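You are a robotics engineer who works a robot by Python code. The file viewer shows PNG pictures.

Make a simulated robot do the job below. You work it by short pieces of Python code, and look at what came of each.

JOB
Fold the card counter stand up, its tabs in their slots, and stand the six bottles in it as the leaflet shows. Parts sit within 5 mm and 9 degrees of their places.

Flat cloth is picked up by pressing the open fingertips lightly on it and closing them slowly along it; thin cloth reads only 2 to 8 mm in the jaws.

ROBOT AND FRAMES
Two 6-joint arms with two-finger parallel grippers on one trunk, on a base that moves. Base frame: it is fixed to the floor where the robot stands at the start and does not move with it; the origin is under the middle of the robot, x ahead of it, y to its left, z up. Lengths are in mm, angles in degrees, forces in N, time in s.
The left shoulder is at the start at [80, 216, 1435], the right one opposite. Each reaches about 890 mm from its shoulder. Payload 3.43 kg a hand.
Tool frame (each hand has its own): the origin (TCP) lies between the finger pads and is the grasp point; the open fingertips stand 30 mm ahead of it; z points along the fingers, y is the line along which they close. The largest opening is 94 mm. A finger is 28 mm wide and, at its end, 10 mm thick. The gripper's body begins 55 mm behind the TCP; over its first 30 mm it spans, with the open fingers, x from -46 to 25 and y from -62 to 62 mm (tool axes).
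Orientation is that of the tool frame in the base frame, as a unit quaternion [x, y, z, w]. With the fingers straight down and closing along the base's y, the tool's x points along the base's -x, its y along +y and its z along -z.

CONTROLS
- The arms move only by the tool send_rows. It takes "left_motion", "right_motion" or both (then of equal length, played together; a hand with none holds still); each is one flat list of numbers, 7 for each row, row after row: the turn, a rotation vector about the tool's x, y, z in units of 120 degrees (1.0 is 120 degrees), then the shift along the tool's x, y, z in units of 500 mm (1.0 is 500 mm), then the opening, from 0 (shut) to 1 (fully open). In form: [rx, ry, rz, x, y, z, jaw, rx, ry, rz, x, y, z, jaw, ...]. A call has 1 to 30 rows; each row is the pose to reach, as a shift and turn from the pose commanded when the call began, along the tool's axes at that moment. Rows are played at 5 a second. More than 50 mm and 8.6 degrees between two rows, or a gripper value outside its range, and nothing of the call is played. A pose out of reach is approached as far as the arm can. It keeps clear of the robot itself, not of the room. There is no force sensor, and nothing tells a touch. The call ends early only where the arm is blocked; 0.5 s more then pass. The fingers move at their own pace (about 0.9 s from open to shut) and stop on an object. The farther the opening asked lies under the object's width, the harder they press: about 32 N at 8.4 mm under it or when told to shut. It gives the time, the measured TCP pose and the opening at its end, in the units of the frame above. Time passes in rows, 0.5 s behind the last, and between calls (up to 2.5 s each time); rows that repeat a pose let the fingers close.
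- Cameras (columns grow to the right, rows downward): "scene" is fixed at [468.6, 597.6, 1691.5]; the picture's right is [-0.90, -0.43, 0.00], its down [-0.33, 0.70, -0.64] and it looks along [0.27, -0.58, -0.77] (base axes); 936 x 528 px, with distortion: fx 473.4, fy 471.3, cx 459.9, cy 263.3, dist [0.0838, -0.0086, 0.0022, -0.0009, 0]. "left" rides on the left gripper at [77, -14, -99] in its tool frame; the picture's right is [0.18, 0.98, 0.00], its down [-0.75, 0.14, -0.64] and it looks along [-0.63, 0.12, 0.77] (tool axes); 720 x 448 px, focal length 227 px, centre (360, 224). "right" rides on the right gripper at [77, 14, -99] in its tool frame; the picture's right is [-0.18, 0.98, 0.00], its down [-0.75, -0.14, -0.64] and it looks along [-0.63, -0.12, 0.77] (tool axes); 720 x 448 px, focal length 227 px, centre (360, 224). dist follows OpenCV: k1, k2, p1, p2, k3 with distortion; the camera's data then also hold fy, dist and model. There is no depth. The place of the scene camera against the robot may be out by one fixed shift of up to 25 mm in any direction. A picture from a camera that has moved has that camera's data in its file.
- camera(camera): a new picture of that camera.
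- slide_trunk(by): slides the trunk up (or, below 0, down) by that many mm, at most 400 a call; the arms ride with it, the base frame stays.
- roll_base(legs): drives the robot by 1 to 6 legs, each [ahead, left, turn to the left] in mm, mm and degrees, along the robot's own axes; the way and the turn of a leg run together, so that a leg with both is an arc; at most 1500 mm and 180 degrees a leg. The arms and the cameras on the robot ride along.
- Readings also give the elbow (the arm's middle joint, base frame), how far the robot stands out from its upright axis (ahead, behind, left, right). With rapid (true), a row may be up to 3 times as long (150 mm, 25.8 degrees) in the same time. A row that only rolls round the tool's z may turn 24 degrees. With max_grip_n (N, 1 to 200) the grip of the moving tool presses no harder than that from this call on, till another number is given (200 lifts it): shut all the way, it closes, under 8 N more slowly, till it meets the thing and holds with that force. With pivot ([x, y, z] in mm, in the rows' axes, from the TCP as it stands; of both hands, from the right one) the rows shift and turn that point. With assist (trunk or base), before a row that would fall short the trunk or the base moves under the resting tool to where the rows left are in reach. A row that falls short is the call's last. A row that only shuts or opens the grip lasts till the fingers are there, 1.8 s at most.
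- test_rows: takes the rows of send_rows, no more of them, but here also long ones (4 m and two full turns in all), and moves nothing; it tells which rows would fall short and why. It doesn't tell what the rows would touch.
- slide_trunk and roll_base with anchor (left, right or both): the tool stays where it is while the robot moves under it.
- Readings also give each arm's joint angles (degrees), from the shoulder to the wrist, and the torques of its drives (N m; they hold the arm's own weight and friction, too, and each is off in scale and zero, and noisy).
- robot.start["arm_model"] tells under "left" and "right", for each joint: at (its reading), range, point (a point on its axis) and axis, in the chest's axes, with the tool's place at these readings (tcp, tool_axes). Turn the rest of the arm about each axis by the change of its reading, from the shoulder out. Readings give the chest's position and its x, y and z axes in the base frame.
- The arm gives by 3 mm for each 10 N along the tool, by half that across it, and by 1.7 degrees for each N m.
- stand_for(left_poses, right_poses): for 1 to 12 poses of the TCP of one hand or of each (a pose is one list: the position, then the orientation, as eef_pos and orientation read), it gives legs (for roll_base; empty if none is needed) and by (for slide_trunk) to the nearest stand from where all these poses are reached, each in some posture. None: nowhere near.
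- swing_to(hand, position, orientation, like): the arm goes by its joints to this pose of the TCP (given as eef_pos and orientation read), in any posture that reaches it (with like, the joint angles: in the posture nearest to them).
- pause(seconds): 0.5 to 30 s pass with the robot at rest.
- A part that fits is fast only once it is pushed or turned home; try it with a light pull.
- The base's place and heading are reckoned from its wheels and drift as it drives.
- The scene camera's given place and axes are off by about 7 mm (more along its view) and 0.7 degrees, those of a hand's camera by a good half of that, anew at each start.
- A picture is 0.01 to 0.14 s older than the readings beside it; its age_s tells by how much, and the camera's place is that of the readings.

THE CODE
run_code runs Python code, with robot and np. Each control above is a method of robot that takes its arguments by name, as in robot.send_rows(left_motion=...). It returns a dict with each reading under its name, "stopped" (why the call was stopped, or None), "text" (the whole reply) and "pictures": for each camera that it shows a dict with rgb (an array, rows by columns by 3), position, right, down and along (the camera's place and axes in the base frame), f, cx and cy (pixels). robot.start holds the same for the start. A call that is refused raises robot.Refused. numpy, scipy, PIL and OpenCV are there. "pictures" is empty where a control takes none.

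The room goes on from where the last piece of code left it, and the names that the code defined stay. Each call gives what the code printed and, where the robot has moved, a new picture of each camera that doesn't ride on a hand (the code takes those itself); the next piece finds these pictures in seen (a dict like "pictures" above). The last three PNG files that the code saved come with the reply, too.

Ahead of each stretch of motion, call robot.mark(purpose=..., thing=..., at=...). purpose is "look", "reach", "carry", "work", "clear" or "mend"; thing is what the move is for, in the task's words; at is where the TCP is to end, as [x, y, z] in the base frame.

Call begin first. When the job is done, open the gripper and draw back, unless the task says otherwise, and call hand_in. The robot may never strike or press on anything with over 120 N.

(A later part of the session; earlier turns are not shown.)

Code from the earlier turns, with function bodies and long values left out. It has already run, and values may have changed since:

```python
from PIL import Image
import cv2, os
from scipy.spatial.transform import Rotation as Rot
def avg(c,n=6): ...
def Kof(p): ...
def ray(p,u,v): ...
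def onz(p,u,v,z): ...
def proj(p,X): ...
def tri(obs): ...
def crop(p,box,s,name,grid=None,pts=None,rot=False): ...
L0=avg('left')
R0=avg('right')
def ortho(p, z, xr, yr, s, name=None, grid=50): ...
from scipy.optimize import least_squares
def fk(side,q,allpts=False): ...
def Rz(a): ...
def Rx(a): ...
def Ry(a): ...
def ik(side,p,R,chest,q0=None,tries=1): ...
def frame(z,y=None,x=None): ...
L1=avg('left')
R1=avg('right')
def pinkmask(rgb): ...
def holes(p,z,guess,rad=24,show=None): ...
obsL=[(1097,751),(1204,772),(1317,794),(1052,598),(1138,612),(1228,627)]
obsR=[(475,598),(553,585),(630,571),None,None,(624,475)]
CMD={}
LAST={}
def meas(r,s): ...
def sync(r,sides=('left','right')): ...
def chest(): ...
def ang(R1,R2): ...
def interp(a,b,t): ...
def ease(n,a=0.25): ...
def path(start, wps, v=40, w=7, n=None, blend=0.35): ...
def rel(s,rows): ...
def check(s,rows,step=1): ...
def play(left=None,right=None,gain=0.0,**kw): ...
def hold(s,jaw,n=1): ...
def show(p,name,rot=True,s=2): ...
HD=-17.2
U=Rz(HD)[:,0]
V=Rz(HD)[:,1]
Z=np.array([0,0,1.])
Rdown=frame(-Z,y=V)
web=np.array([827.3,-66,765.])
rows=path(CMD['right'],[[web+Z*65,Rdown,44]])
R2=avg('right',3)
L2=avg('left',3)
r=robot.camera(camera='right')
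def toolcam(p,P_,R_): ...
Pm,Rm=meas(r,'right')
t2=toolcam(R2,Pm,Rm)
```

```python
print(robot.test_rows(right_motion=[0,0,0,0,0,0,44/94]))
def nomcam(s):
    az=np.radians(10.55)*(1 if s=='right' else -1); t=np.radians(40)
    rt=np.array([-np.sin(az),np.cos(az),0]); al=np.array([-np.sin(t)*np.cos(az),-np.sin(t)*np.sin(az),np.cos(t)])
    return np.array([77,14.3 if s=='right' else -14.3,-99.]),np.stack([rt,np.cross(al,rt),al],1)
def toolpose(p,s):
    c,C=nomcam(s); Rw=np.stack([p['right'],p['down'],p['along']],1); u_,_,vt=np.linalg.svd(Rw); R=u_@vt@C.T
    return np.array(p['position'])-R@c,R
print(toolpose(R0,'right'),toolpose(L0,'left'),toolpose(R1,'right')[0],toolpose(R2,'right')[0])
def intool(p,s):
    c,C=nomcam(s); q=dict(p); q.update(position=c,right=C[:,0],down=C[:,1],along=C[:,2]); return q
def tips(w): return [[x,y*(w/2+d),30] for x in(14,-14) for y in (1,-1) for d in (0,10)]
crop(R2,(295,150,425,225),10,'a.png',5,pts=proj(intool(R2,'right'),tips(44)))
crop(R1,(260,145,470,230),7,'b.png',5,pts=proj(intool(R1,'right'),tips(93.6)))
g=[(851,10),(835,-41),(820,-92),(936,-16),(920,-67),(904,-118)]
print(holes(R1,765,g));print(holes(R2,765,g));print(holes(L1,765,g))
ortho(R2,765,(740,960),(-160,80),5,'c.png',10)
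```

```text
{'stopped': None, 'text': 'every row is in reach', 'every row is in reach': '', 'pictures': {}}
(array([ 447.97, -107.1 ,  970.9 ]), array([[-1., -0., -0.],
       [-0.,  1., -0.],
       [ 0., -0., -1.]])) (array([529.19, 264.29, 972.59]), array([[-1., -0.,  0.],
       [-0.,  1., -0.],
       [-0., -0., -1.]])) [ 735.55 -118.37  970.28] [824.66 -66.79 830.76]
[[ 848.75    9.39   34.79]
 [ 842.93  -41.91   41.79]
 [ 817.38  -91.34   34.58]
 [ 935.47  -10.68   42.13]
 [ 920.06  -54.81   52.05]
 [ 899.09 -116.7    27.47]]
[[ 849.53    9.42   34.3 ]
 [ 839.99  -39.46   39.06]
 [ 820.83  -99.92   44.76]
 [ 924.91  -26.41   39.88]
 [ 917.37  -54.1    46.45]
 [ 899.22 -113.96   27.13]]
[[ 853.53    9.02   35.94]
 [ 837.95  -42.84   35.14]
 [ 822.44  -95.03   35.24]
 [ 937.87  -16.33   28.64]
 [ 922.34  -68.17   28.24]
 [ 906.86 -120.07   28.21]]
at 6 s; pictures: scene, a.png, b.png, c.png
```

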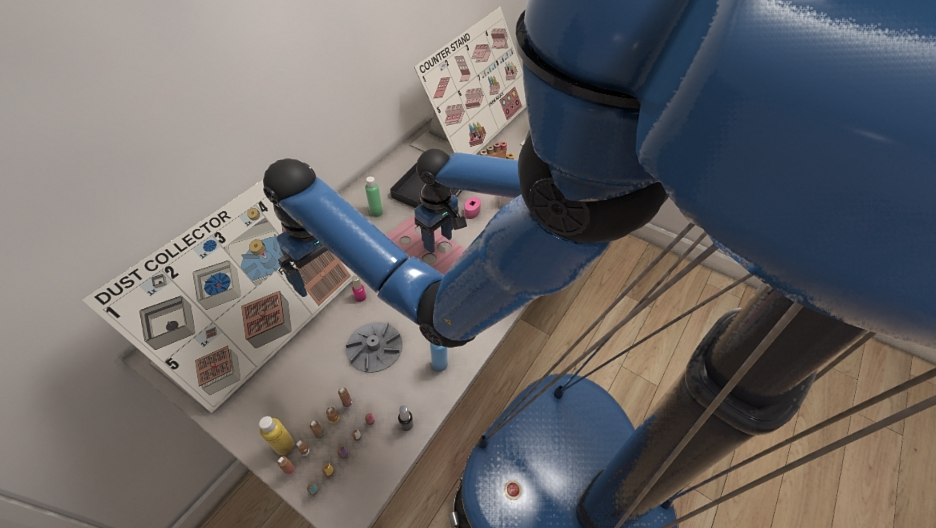

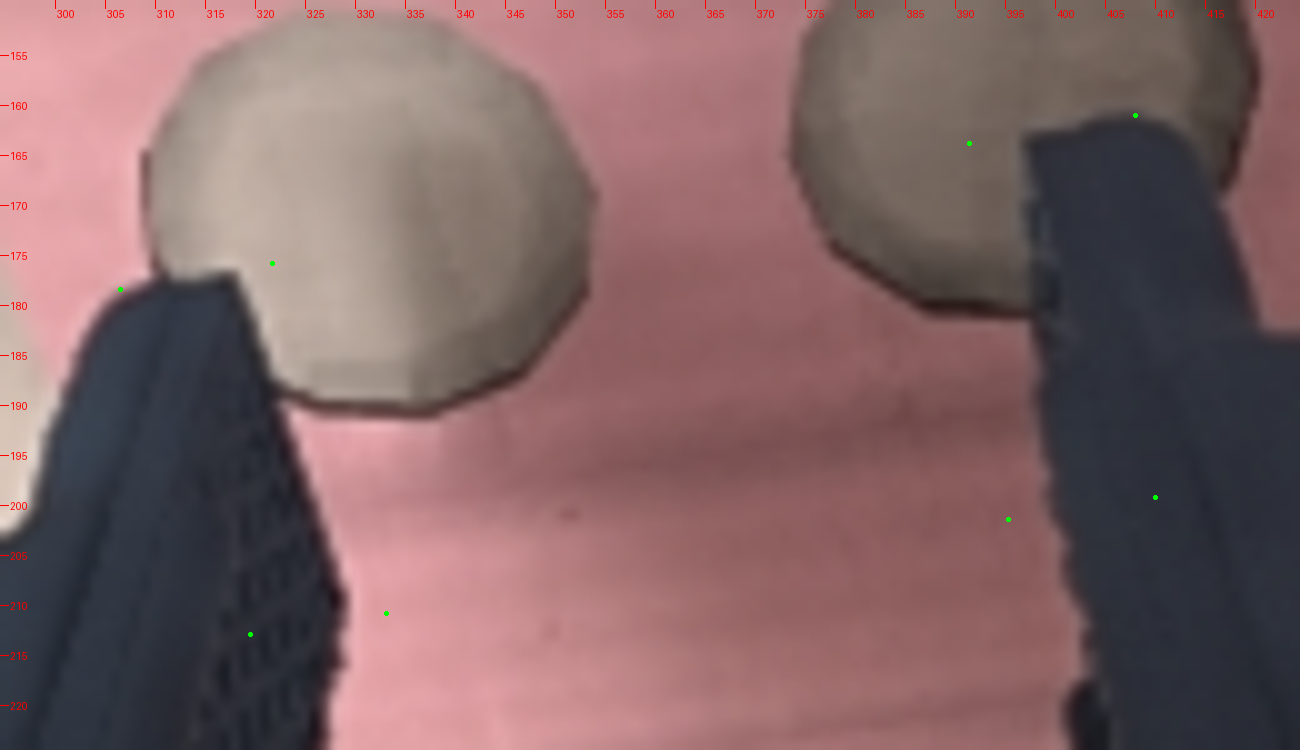

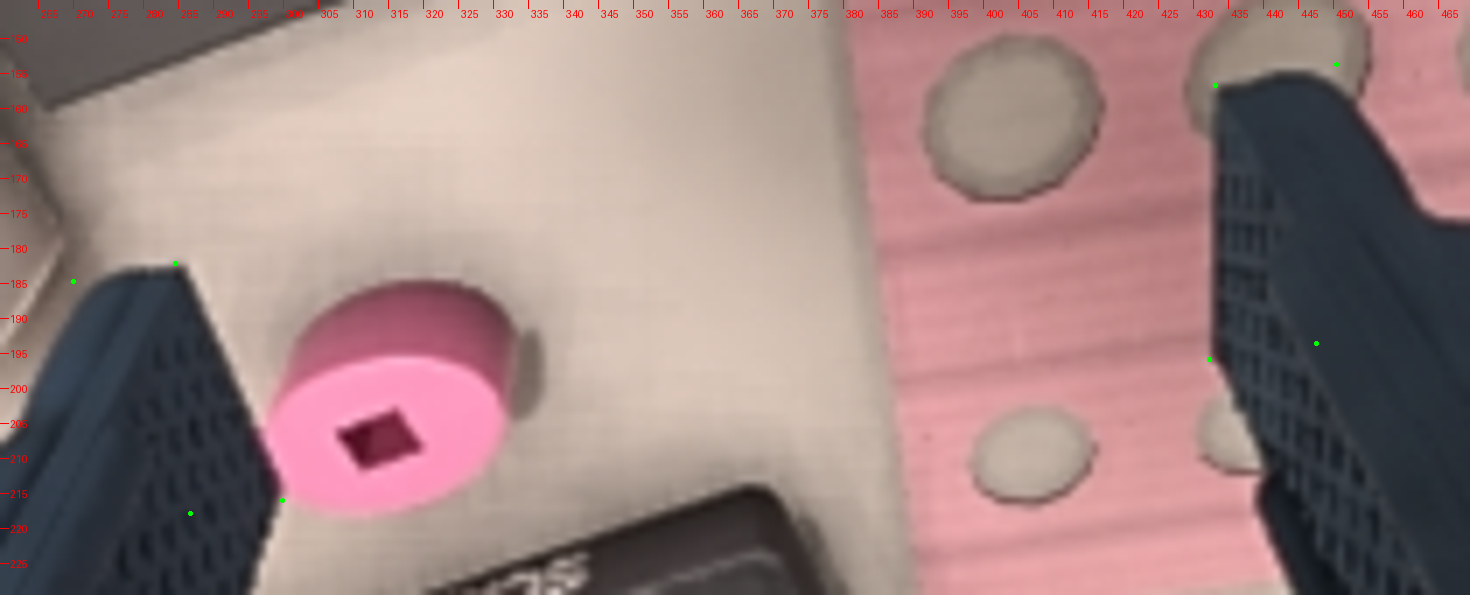

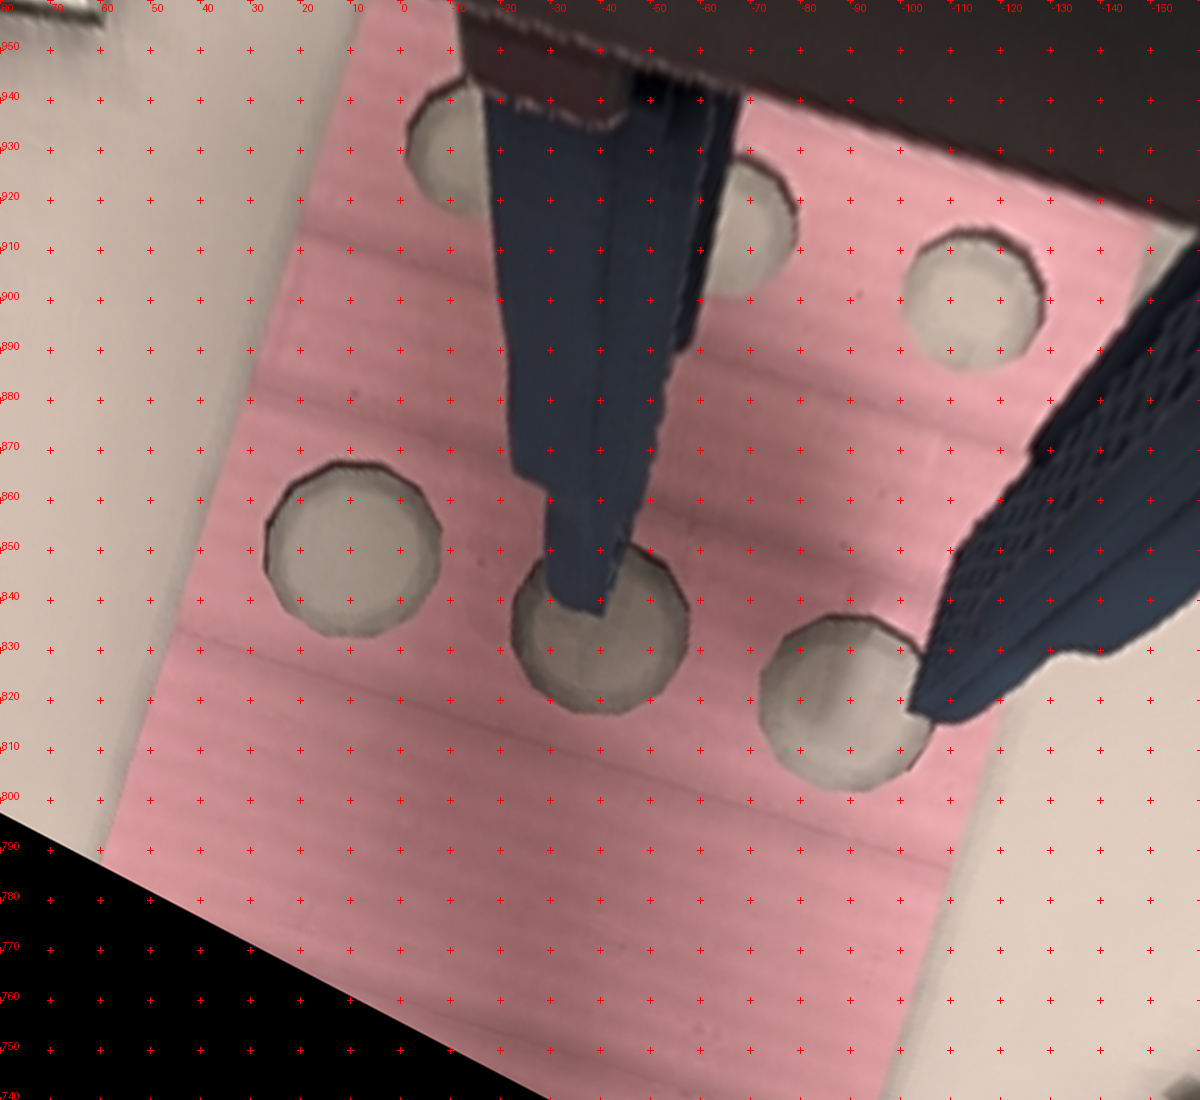

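```python
def fitcirc(p,z,g,r0,ex=None):
    c=np.array(g[:2],float); a=p['rgb'].astype(np.float32)
    m=((a[...,0]-a[...,1])/(a[...,0]+a[...,1]+1)).astype(np.float32); lum=a.sum(2)
    for it in range(3):
        th=np.radians(np.arange(0,360,6)); rr=np.linspace(r0-7,r0+7,57); pts=[]
        for t in th:
            X=np.c_[c[0]+rr*np.cos(t),c[1]+rr*np.sin(t),np.full(len(rr),z)]; uv=proj(p,X).astype(np.float32)
            v=cv2.remap(m,uv[None,:,0],uv[None,:,1],cv2.INTER_LINEAR)[0]; l=cv2.remap(lum,uv[None,:,0],uv[None,:,1],cv2.INTER_LINEAR)[0]
            lo,hi=v[:8].mean(),v[-8:].mean()
            if hi-lo<0.04 or l[:8].mean()<260 or l[-8:].mean()<260: continue
            k=np.argmax(v>(lo+hi)/2); pts.append(X[k,:2])
        pts=np.array(pts)
        s=least_squares(lambda x:np.linalg.norm(pts-x[:2],axis=1)-x[2],[*c,r0],loss='soft_l1',f_scale=.4); c=s.x[:2]; r0=s.x[2]
    return np.r_[c,2*r0,len(pts)]
g=[(850,10),(835,-40),(820,-90),None,None,(901,-116)]
HC={}
for nm,p in (('R1',R1),('R2',R2),('L1',L1)):
    for i,x in enumerate(g):
        if x is None: continue
        f=fitcirc(p,765,x,18 if i<3 else 14.5); HC[nm,i]=proj(p,[f[0],f[1],765])[0]; print(nm,i,f)
for i in (0,1,2,5):
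    print(i,tri([(R1,*HC['R1',i]),(R2,*HC['R2',i])]),tri([(L1,*HC['L1',i]),(R2,*HC['R2',i])]))
for p in (R1,R2,L1): print(p['position'],p['right'],p['down'],p['along'])
```

```text
R1 0 [848.72   9.29  34.92  60.  ]
R1 1 [833.04 -40.68  34.45  35.  ]
R1 2 [817.4  -91.16  34.76  60.  ]
R1 5 [ 898.98 -116.65   27.65   60.  ]
R2 0 [849.56   9.34  34.48  60.  ]
R2 1 [834.42 -39.92  34.33  47.  ]
R2 2 [818.98 -89.01  34.78  52.  ]
R2 5 [ 899.12 -113.89   27.37   60.  ]
L1 0 [853.51   9.    36.15  60.  ]
L1 1 [837.95 -42.94  35.38  60.  ]
L1 2 [822.41 -94.98  35.44  60.  ]
L1 5 [ 906.81 -120.01   28.38   60.  ]
0 (array([851.96,  10.61, 760.16]), [array([-0.1,  0.3]), array([ 0. , -0.5])]) (array([852.18,   9.09, 763.35]), [array([ 0.2, -1.6]), array([-0.5,  2.3])])
1 (array([836.55, -40.08, 759.51]), [array([-0. ,  0.3]), array([-0.1, -0.6])]) (array([836.35, -40.98, 765.19]), [array([ 0.3, -2. ]), array([-0.3,  2.8])])
2 (array([821.51, -91.52, 757.48]), [array([0. , 0.3]), array([-0.1, -0.4])]) (array([820.66, -90.09, 767.09]), [array([ 0.6, -2.6]), array([-0.3,  3.5])])
5 (array([ 904.74, -117.41,  758.01]), [array([0.1, 0.2]), array([-0.2, -0.3])]) (array([ 905.13, -118.27,  762.44]), [array([ 1.8, -2.1]), array([-0.8,  3.2])])
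[ 666.6  -82.1 1069.6] [ 0.47  0.89 -0.  ] [ 0.68 -0.36  0.64] [ 0.57 -0.3  -0.77]
[755.2 -31.  929.9] [0.46 0.89 0.  ] [ 0.68 -0.36  0.64] [ 0.57 -0.29 -0.77]
[ 845.5  221.9 1070. ] [0.11 0.99 0.  ] [ 0.76 -0.09  0.64] [ 0.64 -0.07 -0.77]
at 6 s; pictures: none, as the robot has not moved
```

```python
web=np.array([828.5,-65.5,760.])
rows=path(CMD['right'],[[web+Z*42,Rdown,44,15],[web+Z*29,Rdown,44,5]])
r=play(right=rows)
R3=avg('right',3);L3=avg('left',3)
print(toolpose(R3,'right')[0])
crop(R3,(280,140,450,240),8,'a.png',5,pts=proj(intool(R3,'right'),tips(r['right_gripper_width'])),rot=True);crop(L3,(20,0,200,130),7,'b.png',10,rot=True)
```

```text
right t 7.3 [826.7 -65.6 789.8] dp [-1.8 -0.1  0.8] dr [-0.13 -0.1   0.18] jaw 44.3 q [-23.0, 24.4, 0.0, 49.2, -0.2, -73.5, 23.0] tau [-0.97, 16.96, -0.76, 6.64, 0.02, 0.21, 0.04]
[825.6  -66.23 789.96]
at 7 s; pictures: scene, a.png, b.png
```

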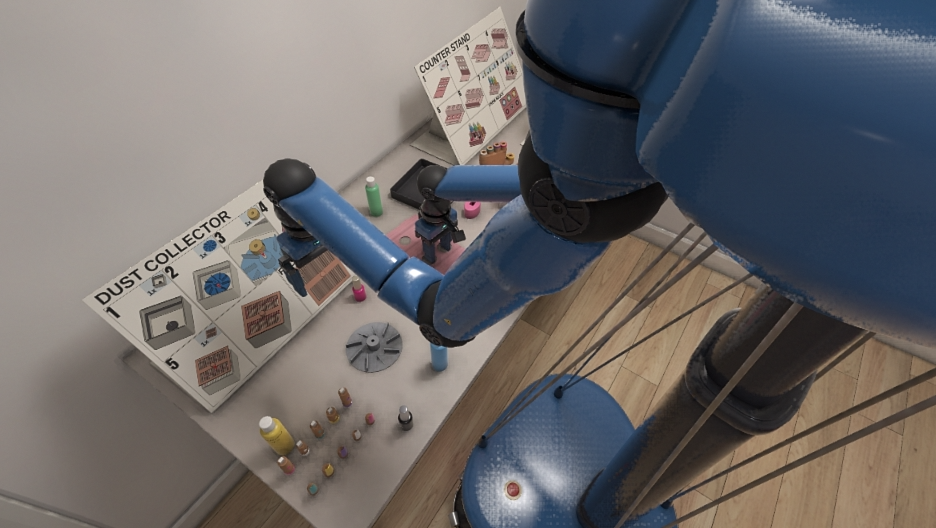

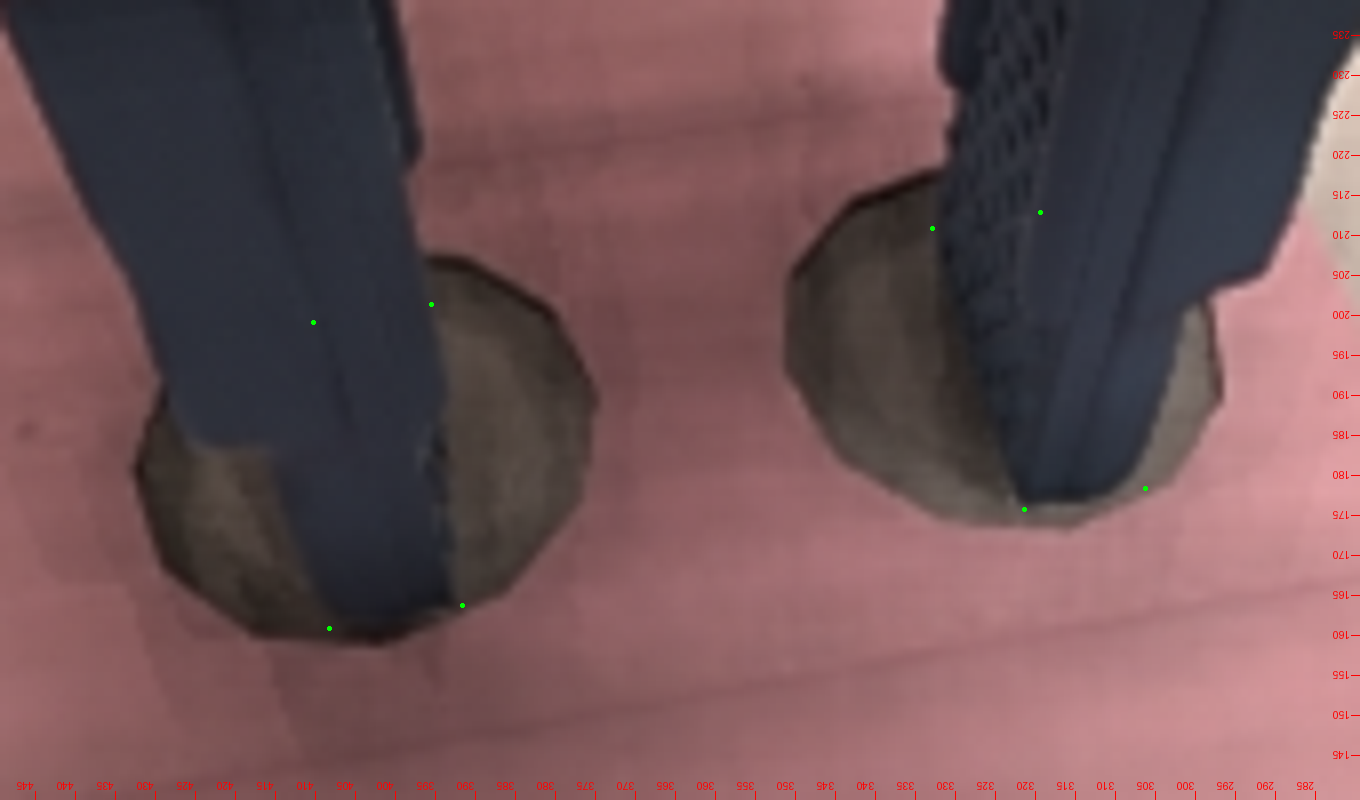

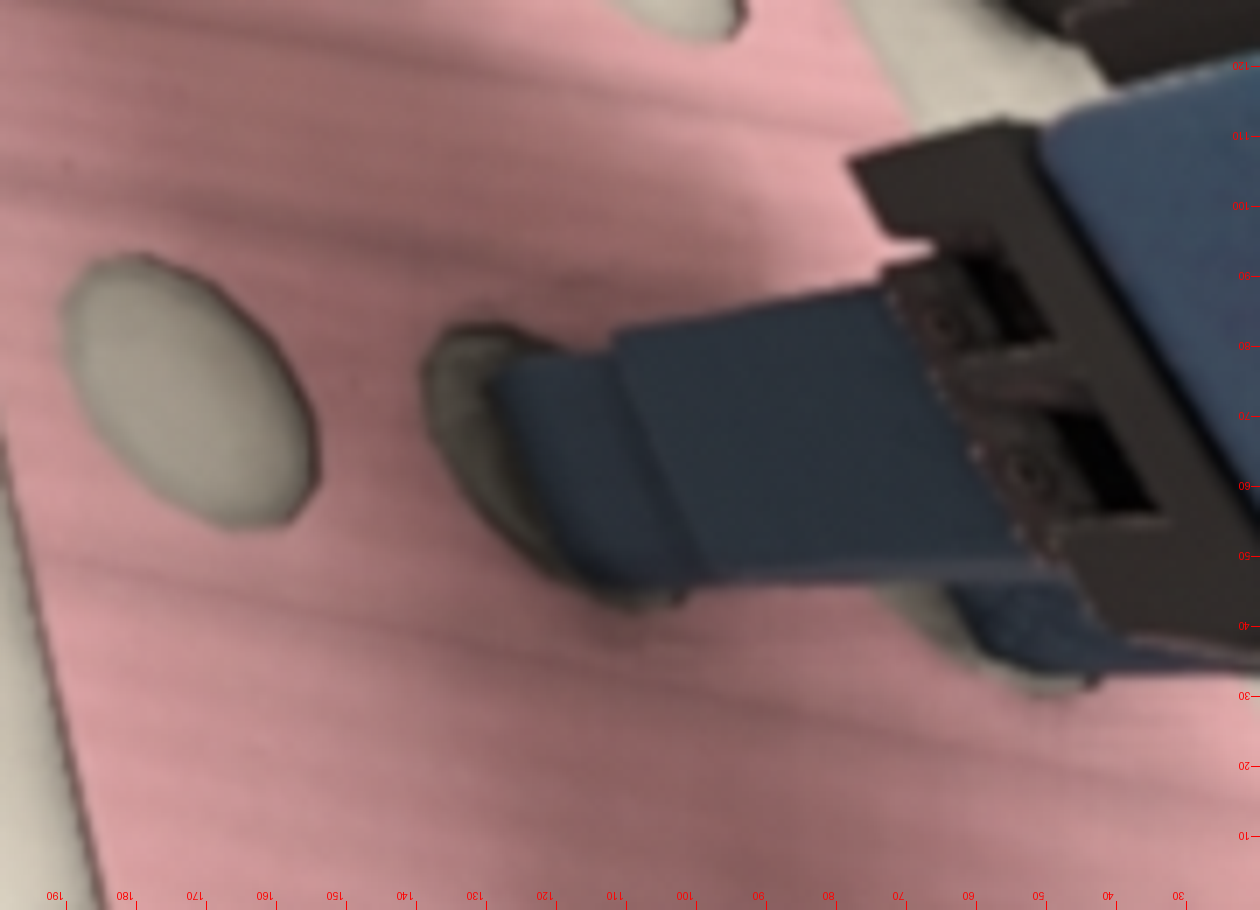

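```python
def fitcirc(p,z,g,r0,lmin=260):
    c=np.array(g[:2],float); a=p['rgb'].astype(np.float32)
    m=((a[...,0]-a[...,1])/(a[...,0]+a[...,1]+1)).astype(np.float32); bl=(a[...,2]-a[...,0])
    for it in range(3):
        th=np.radians(np.arange(0,360,6)); rr=np.linspace(r0-4,r0+4,41); pts=[]
        for t in th:
            X=np.c_[c[0]+rr*np.cos(t),c[1]+rr*np.sin(t),np.full(len(rr),z)]; uv=proj(p,X).astype(np.float32)
            v=cv2.remap(m,uv[None,:,0],uv[None,:,1],cv2.INTER_LINEAR)[0]; l=cv2.remap(bl,uv[None,:,0],uv[None,:,1],cv2.INTER_LINEAR)[0]
            lo,hi=v[:6].mean(),v[-6:].mean()
            if hi-lo<0.04 or l.max()>0: continue
            k=np.argmax(v>(lo+hi)/2); pts.append(X[k,:2])
        pts=np.array(pts)
        s=least_squares(lambda x:np.linalg.norm(pts-x[:2],axis=1)-x[2],[*c,r0],loss='soft_l1',f_scale=.4); c=s.x[:2]; r0=s.x[2]
    return np.r_[c,2*r0,len(pts)]
for i,x in ((0,(851,10)),(1,(836,-40)),(2,(821,-91)),(5,(904,-117))):
    f=fitcirc(R3,760,x,18 if i<3 else 14.5); HC['R3',i]=proj(R3,[f[0],f[1],760])[0]; print(f)
    print(tri([(R1,*HC['R1',i]),(R2,*HC['R2',i]),(R3,*HC['R3',i])]))
ortho(R3,760,(740,960),(-160,80),5,'c.png',10)
```

```text
[851.46  10.46  35.34  60.  ]
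(array([853.98,  11.54, 756.67]), [array([-0.2,  0.3]), array([ 0.1, -0.5]), array([0.1, 0. ])])
[835.91 -40.06  35.18  36.  ]
(array([836.71, -40.09, 759.01]), [array([-0.1,  0.3]), array([-0.1, -0.7]), array([0.2, 0.2])])
[820.15 -89.89  34.21  28.  ]
(array([821.81, -91.58, 756.75]), [array([-0. ,  0.2]), array([ 0.1, -0.5]), array([-0.2,  0.1])])
[1045.5  -139.14  315.61    6.  ]
(array([851.58, -87.24, 833.56]), [array([17.5, -3.6]), array([-1.4, 16. ]), array([-41.8, -17.5])])
at 7 s; pictures: c.png
```

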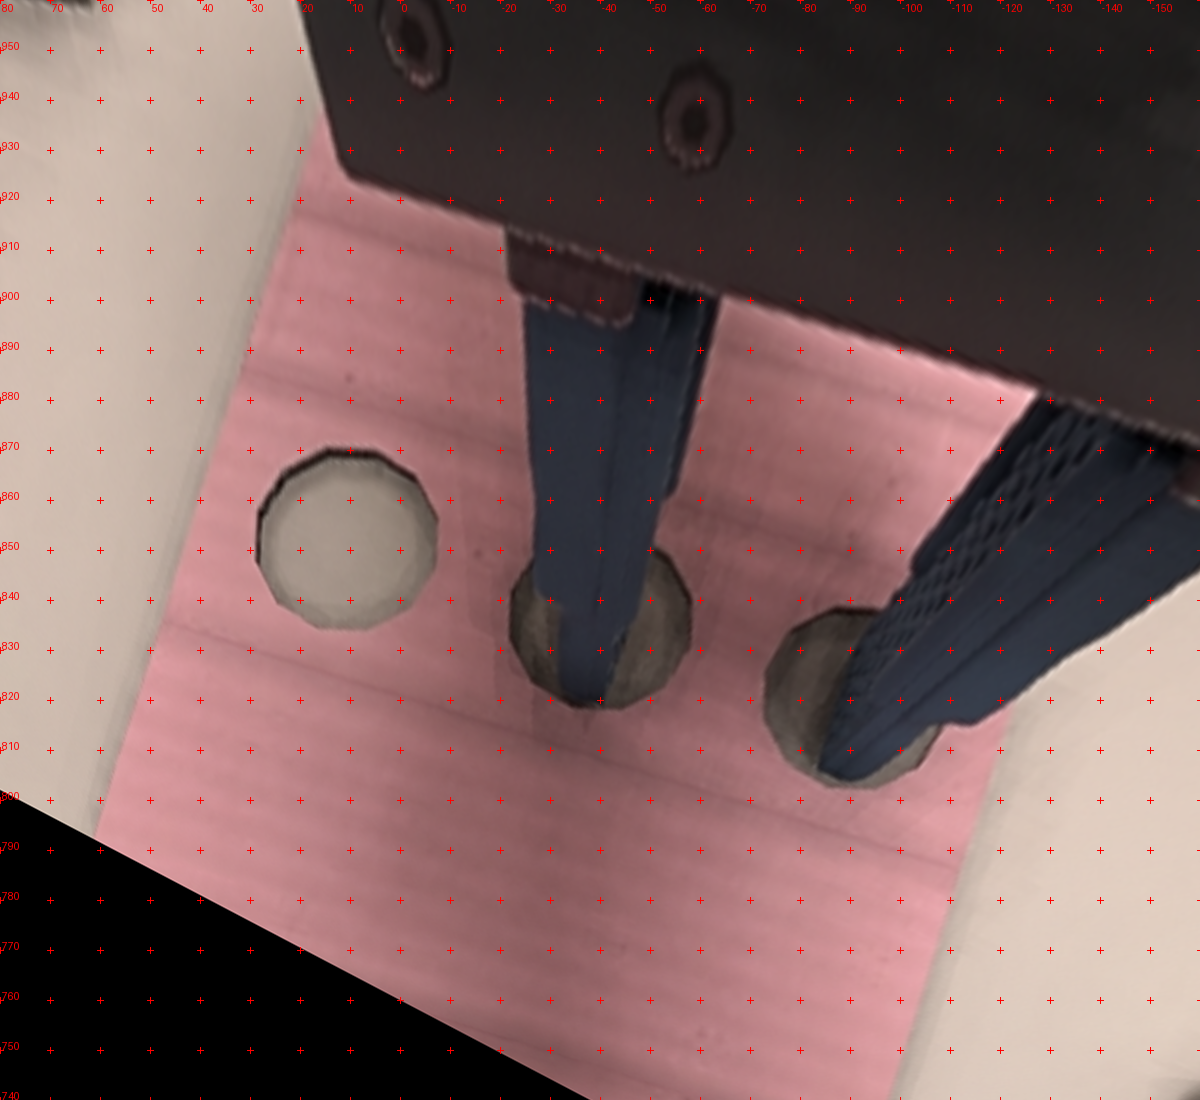

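```python
p0=CMD['right'][0]
rows=[[p0+U*3.8+V*1-Z*.5,Rdown,44],[p0+U*3.8+V*1-Z*3,Rdown,44],[p0+U*3.8+V*1-Z*6,Rdown,44]]
r=play(right=rows)
R4=avg('right',3);L4=avg('left',3)
print(toolpose(R4,'right')[0])
crop(R4,(280,140,450,240),8,'a.png',5,pts=proj(intool(R4,'right'),tips(r['right_gripper_width'])),rot=True);crop(L4,(20,0,200,130),7,'b.png',10,rot=True)
```

```text
right t 8.2 [831.6 -63.9 789.3] dp [-0.83  1.77  6.3 ] dr [0.   0.   0.18] jaw 43.9 q [-22.9, 26.0, 0.0, 46.3, 0.0, -72.3, 22.8] tau [-0.89, 13.07, -1.39, 3.94, 0.21, 0.67, 0.1]
[831.65 -64.17 790.33]
at 8 s; pictures: scene, a.png, b.png
```

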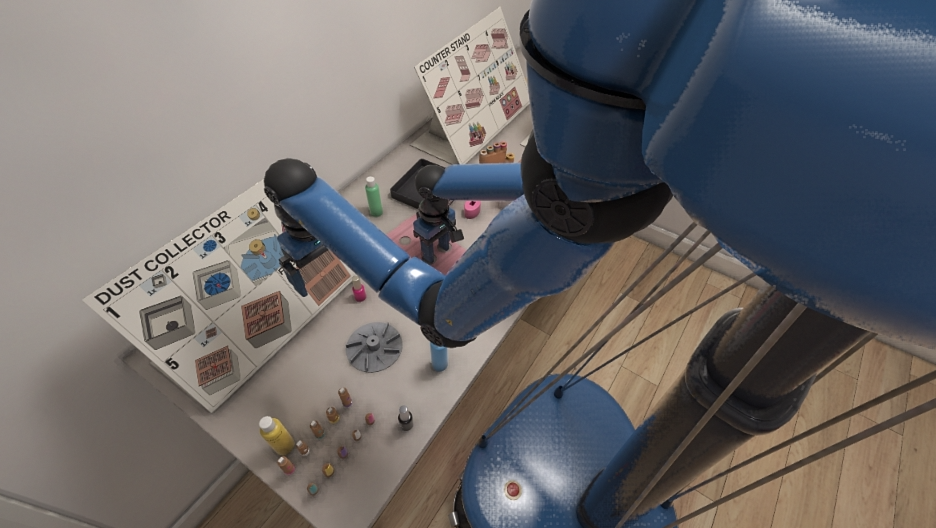

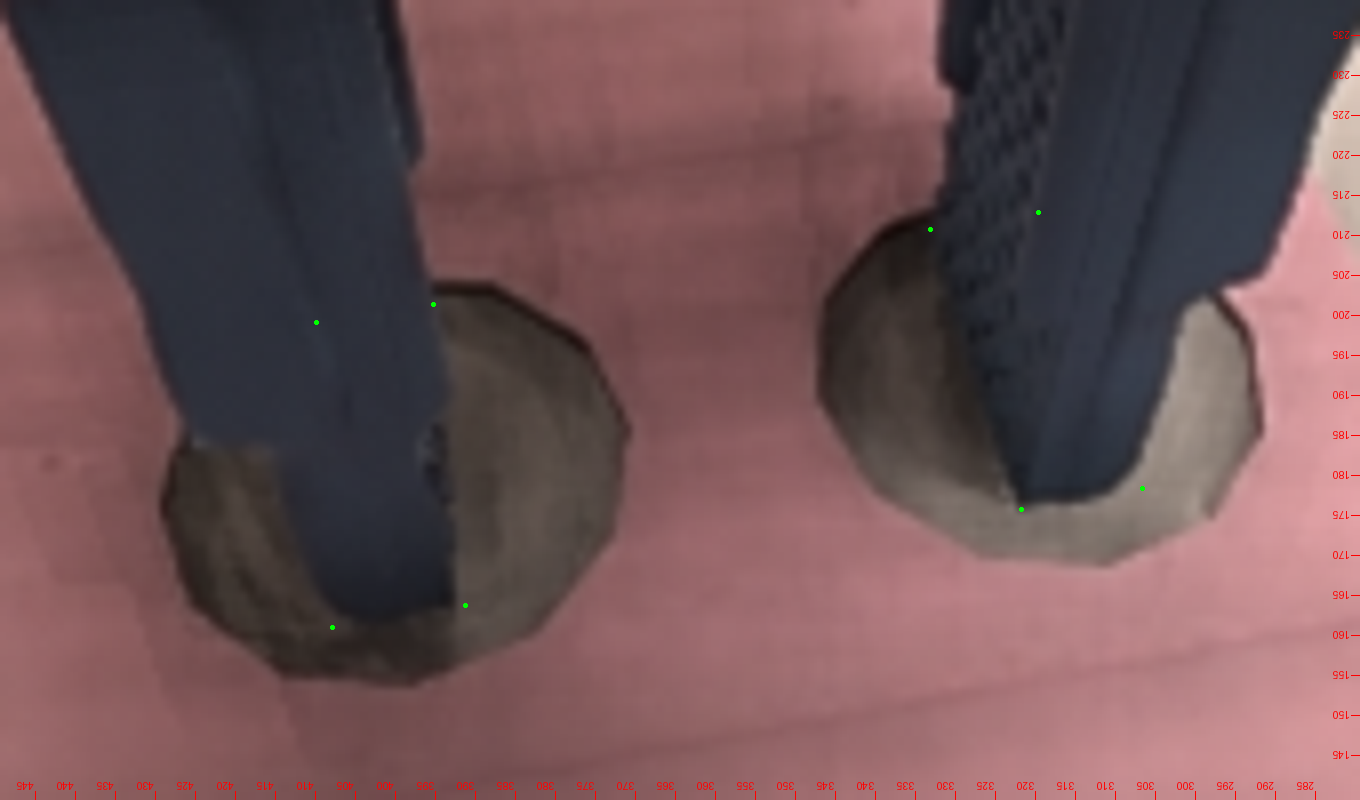

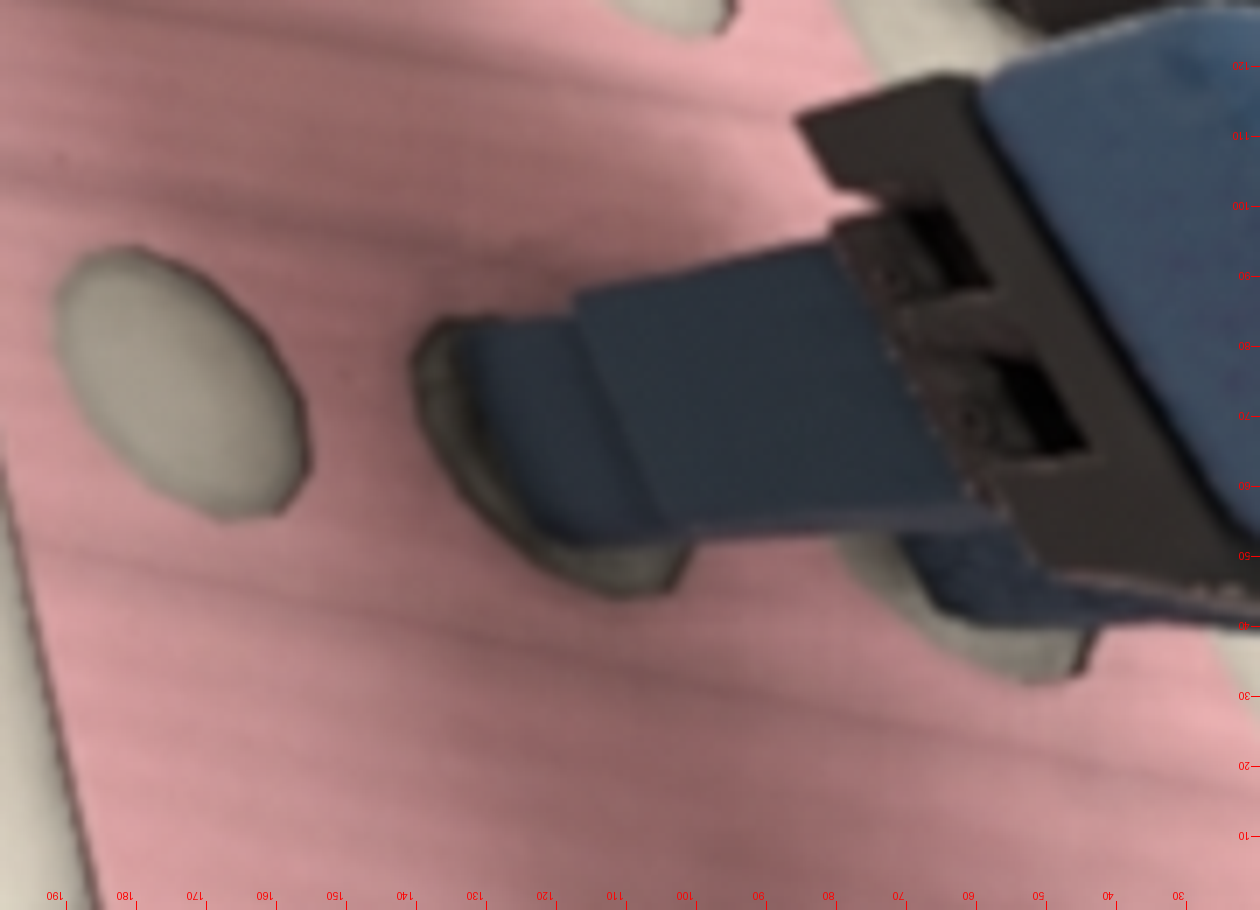

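```python
p1=CMD['right'][0]+Z*4.5-U*1-V*1
rows=[[p1,Rdown,44],[p1,Rdown,44],[p1,Rdown,10],[p1,Rdown,10],[p1,Rdown,10]]
r=play(right=rows,max_grip_n=20)
R5=avg('right',3);L5=avg('left',3)
crop(R5,(280,140,450,240),8,'a.png',5,pts=proj(intool(R5,'right'),tips(r['right_gripper_width'])),rot=True);crop(L5,(20,0,200,130),7,'b.png',10,rot=True)
```

```text
right t 10.2 [830.6 -65.1 788.9] dp [-0.57  1.23  1.4 ] dr [0.   0.   0.06] jaw 27.6 q [-22.8, 25.3, 0.0, 47.7, 0.0, -73.0, 22.9] tau [-0.16, 15.46, -1.02, 5.72, -0.05, 0.22, 0.09]
at 10 s; pictures: scene, a.png, b.png
```

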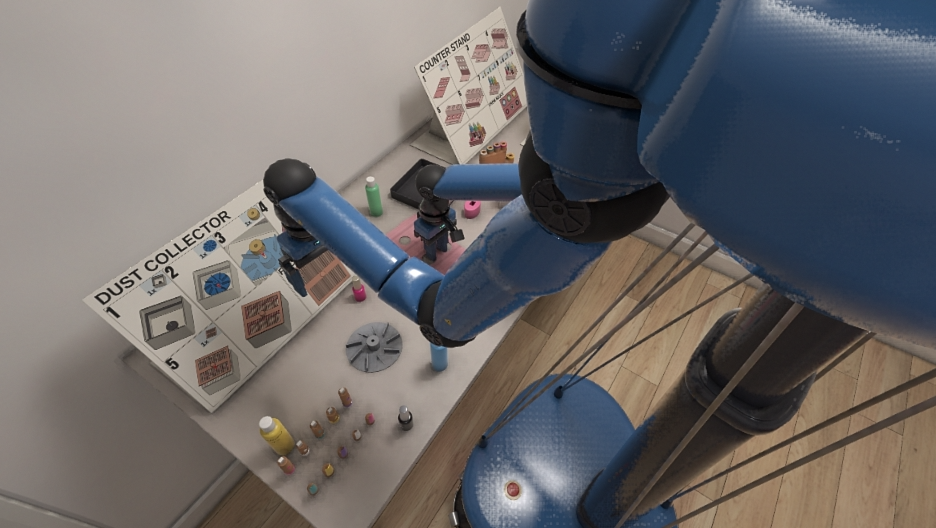

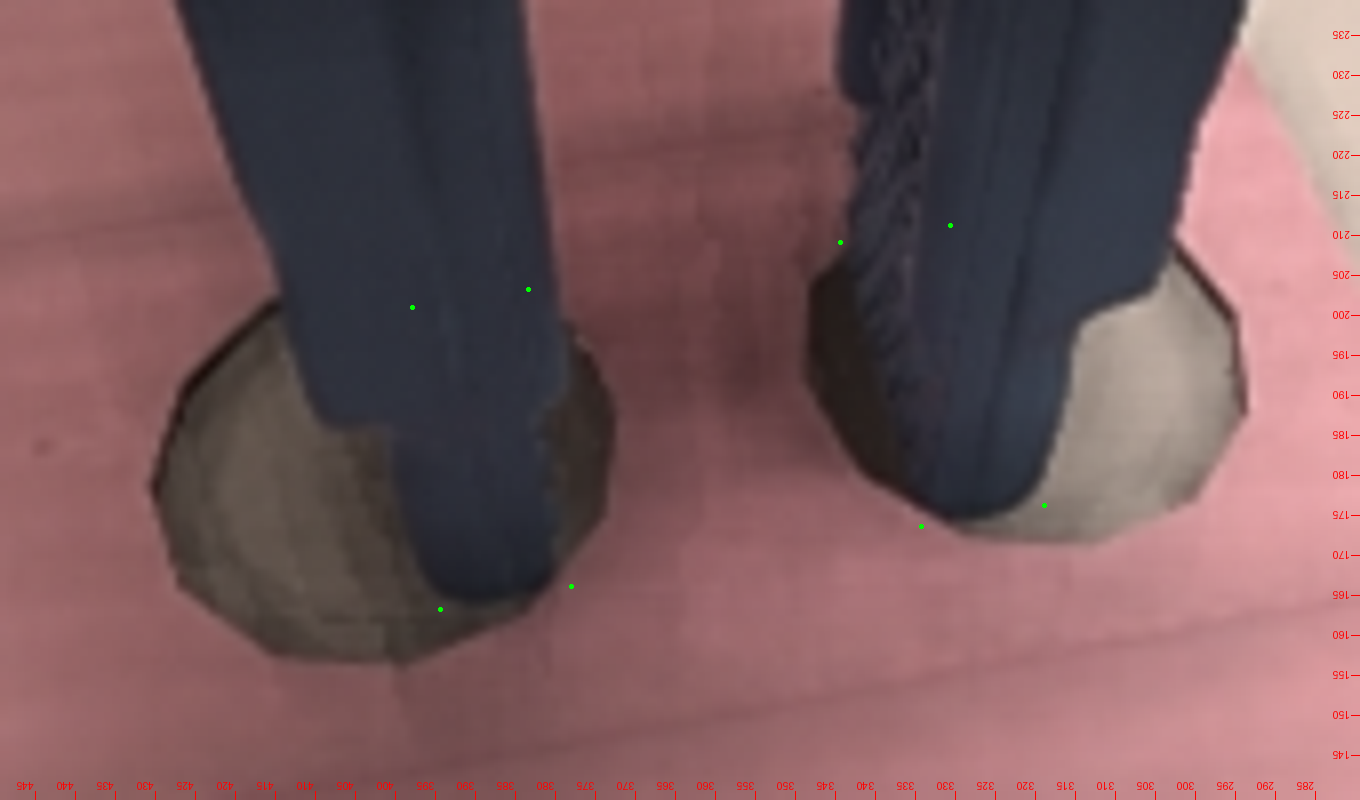

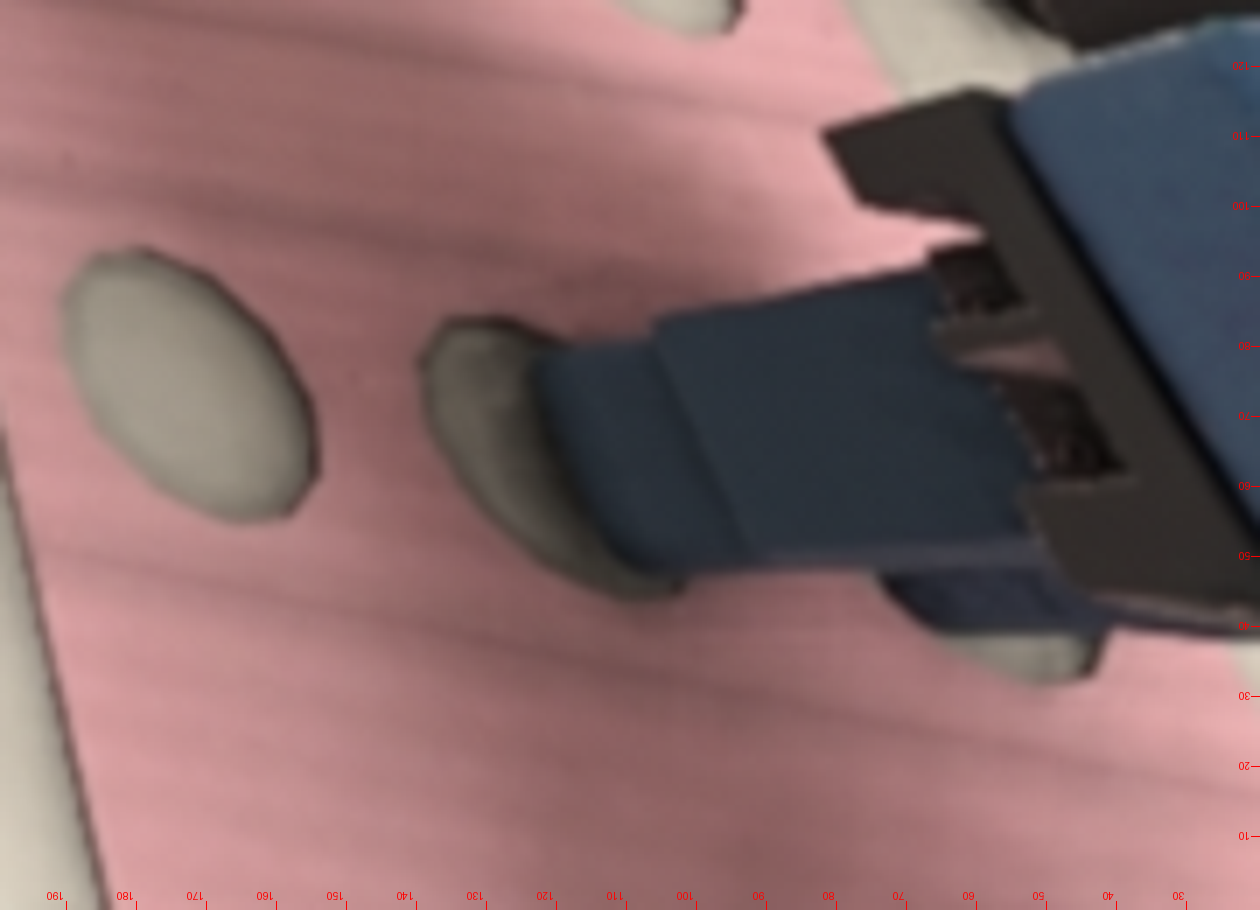

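```python
robot.mark(purpose='carry',thing='card counter stand',at=list(p1+Z*42))
rows=path(CMD['right'],[[p1+Z*42,Rdown,10,10]])
r=play(right=rows)
R6=avg('right',3);L6=avg('left',3);S6=avg('scene',3)
show(R6,'a.png');show(L6,'b.png');crop(S6,(340,170,520,320),6,'c.png')
```

```text
right t 11.7 [829.8 -66.4 831.6] dp [-1.37 -0.07  2.1 ] dr [-0.02 -0.11  0.06] jaw 28.0 q [-22.8, 22.1, 0.0, 60.6, -0.1, -82.6, 22.9] tau [-0.79, 16.73, -0.88, 6.81, -0.03, 0.06, 0.08]
at 12 s; pictures: scene, a.png, b.png, c.png
```

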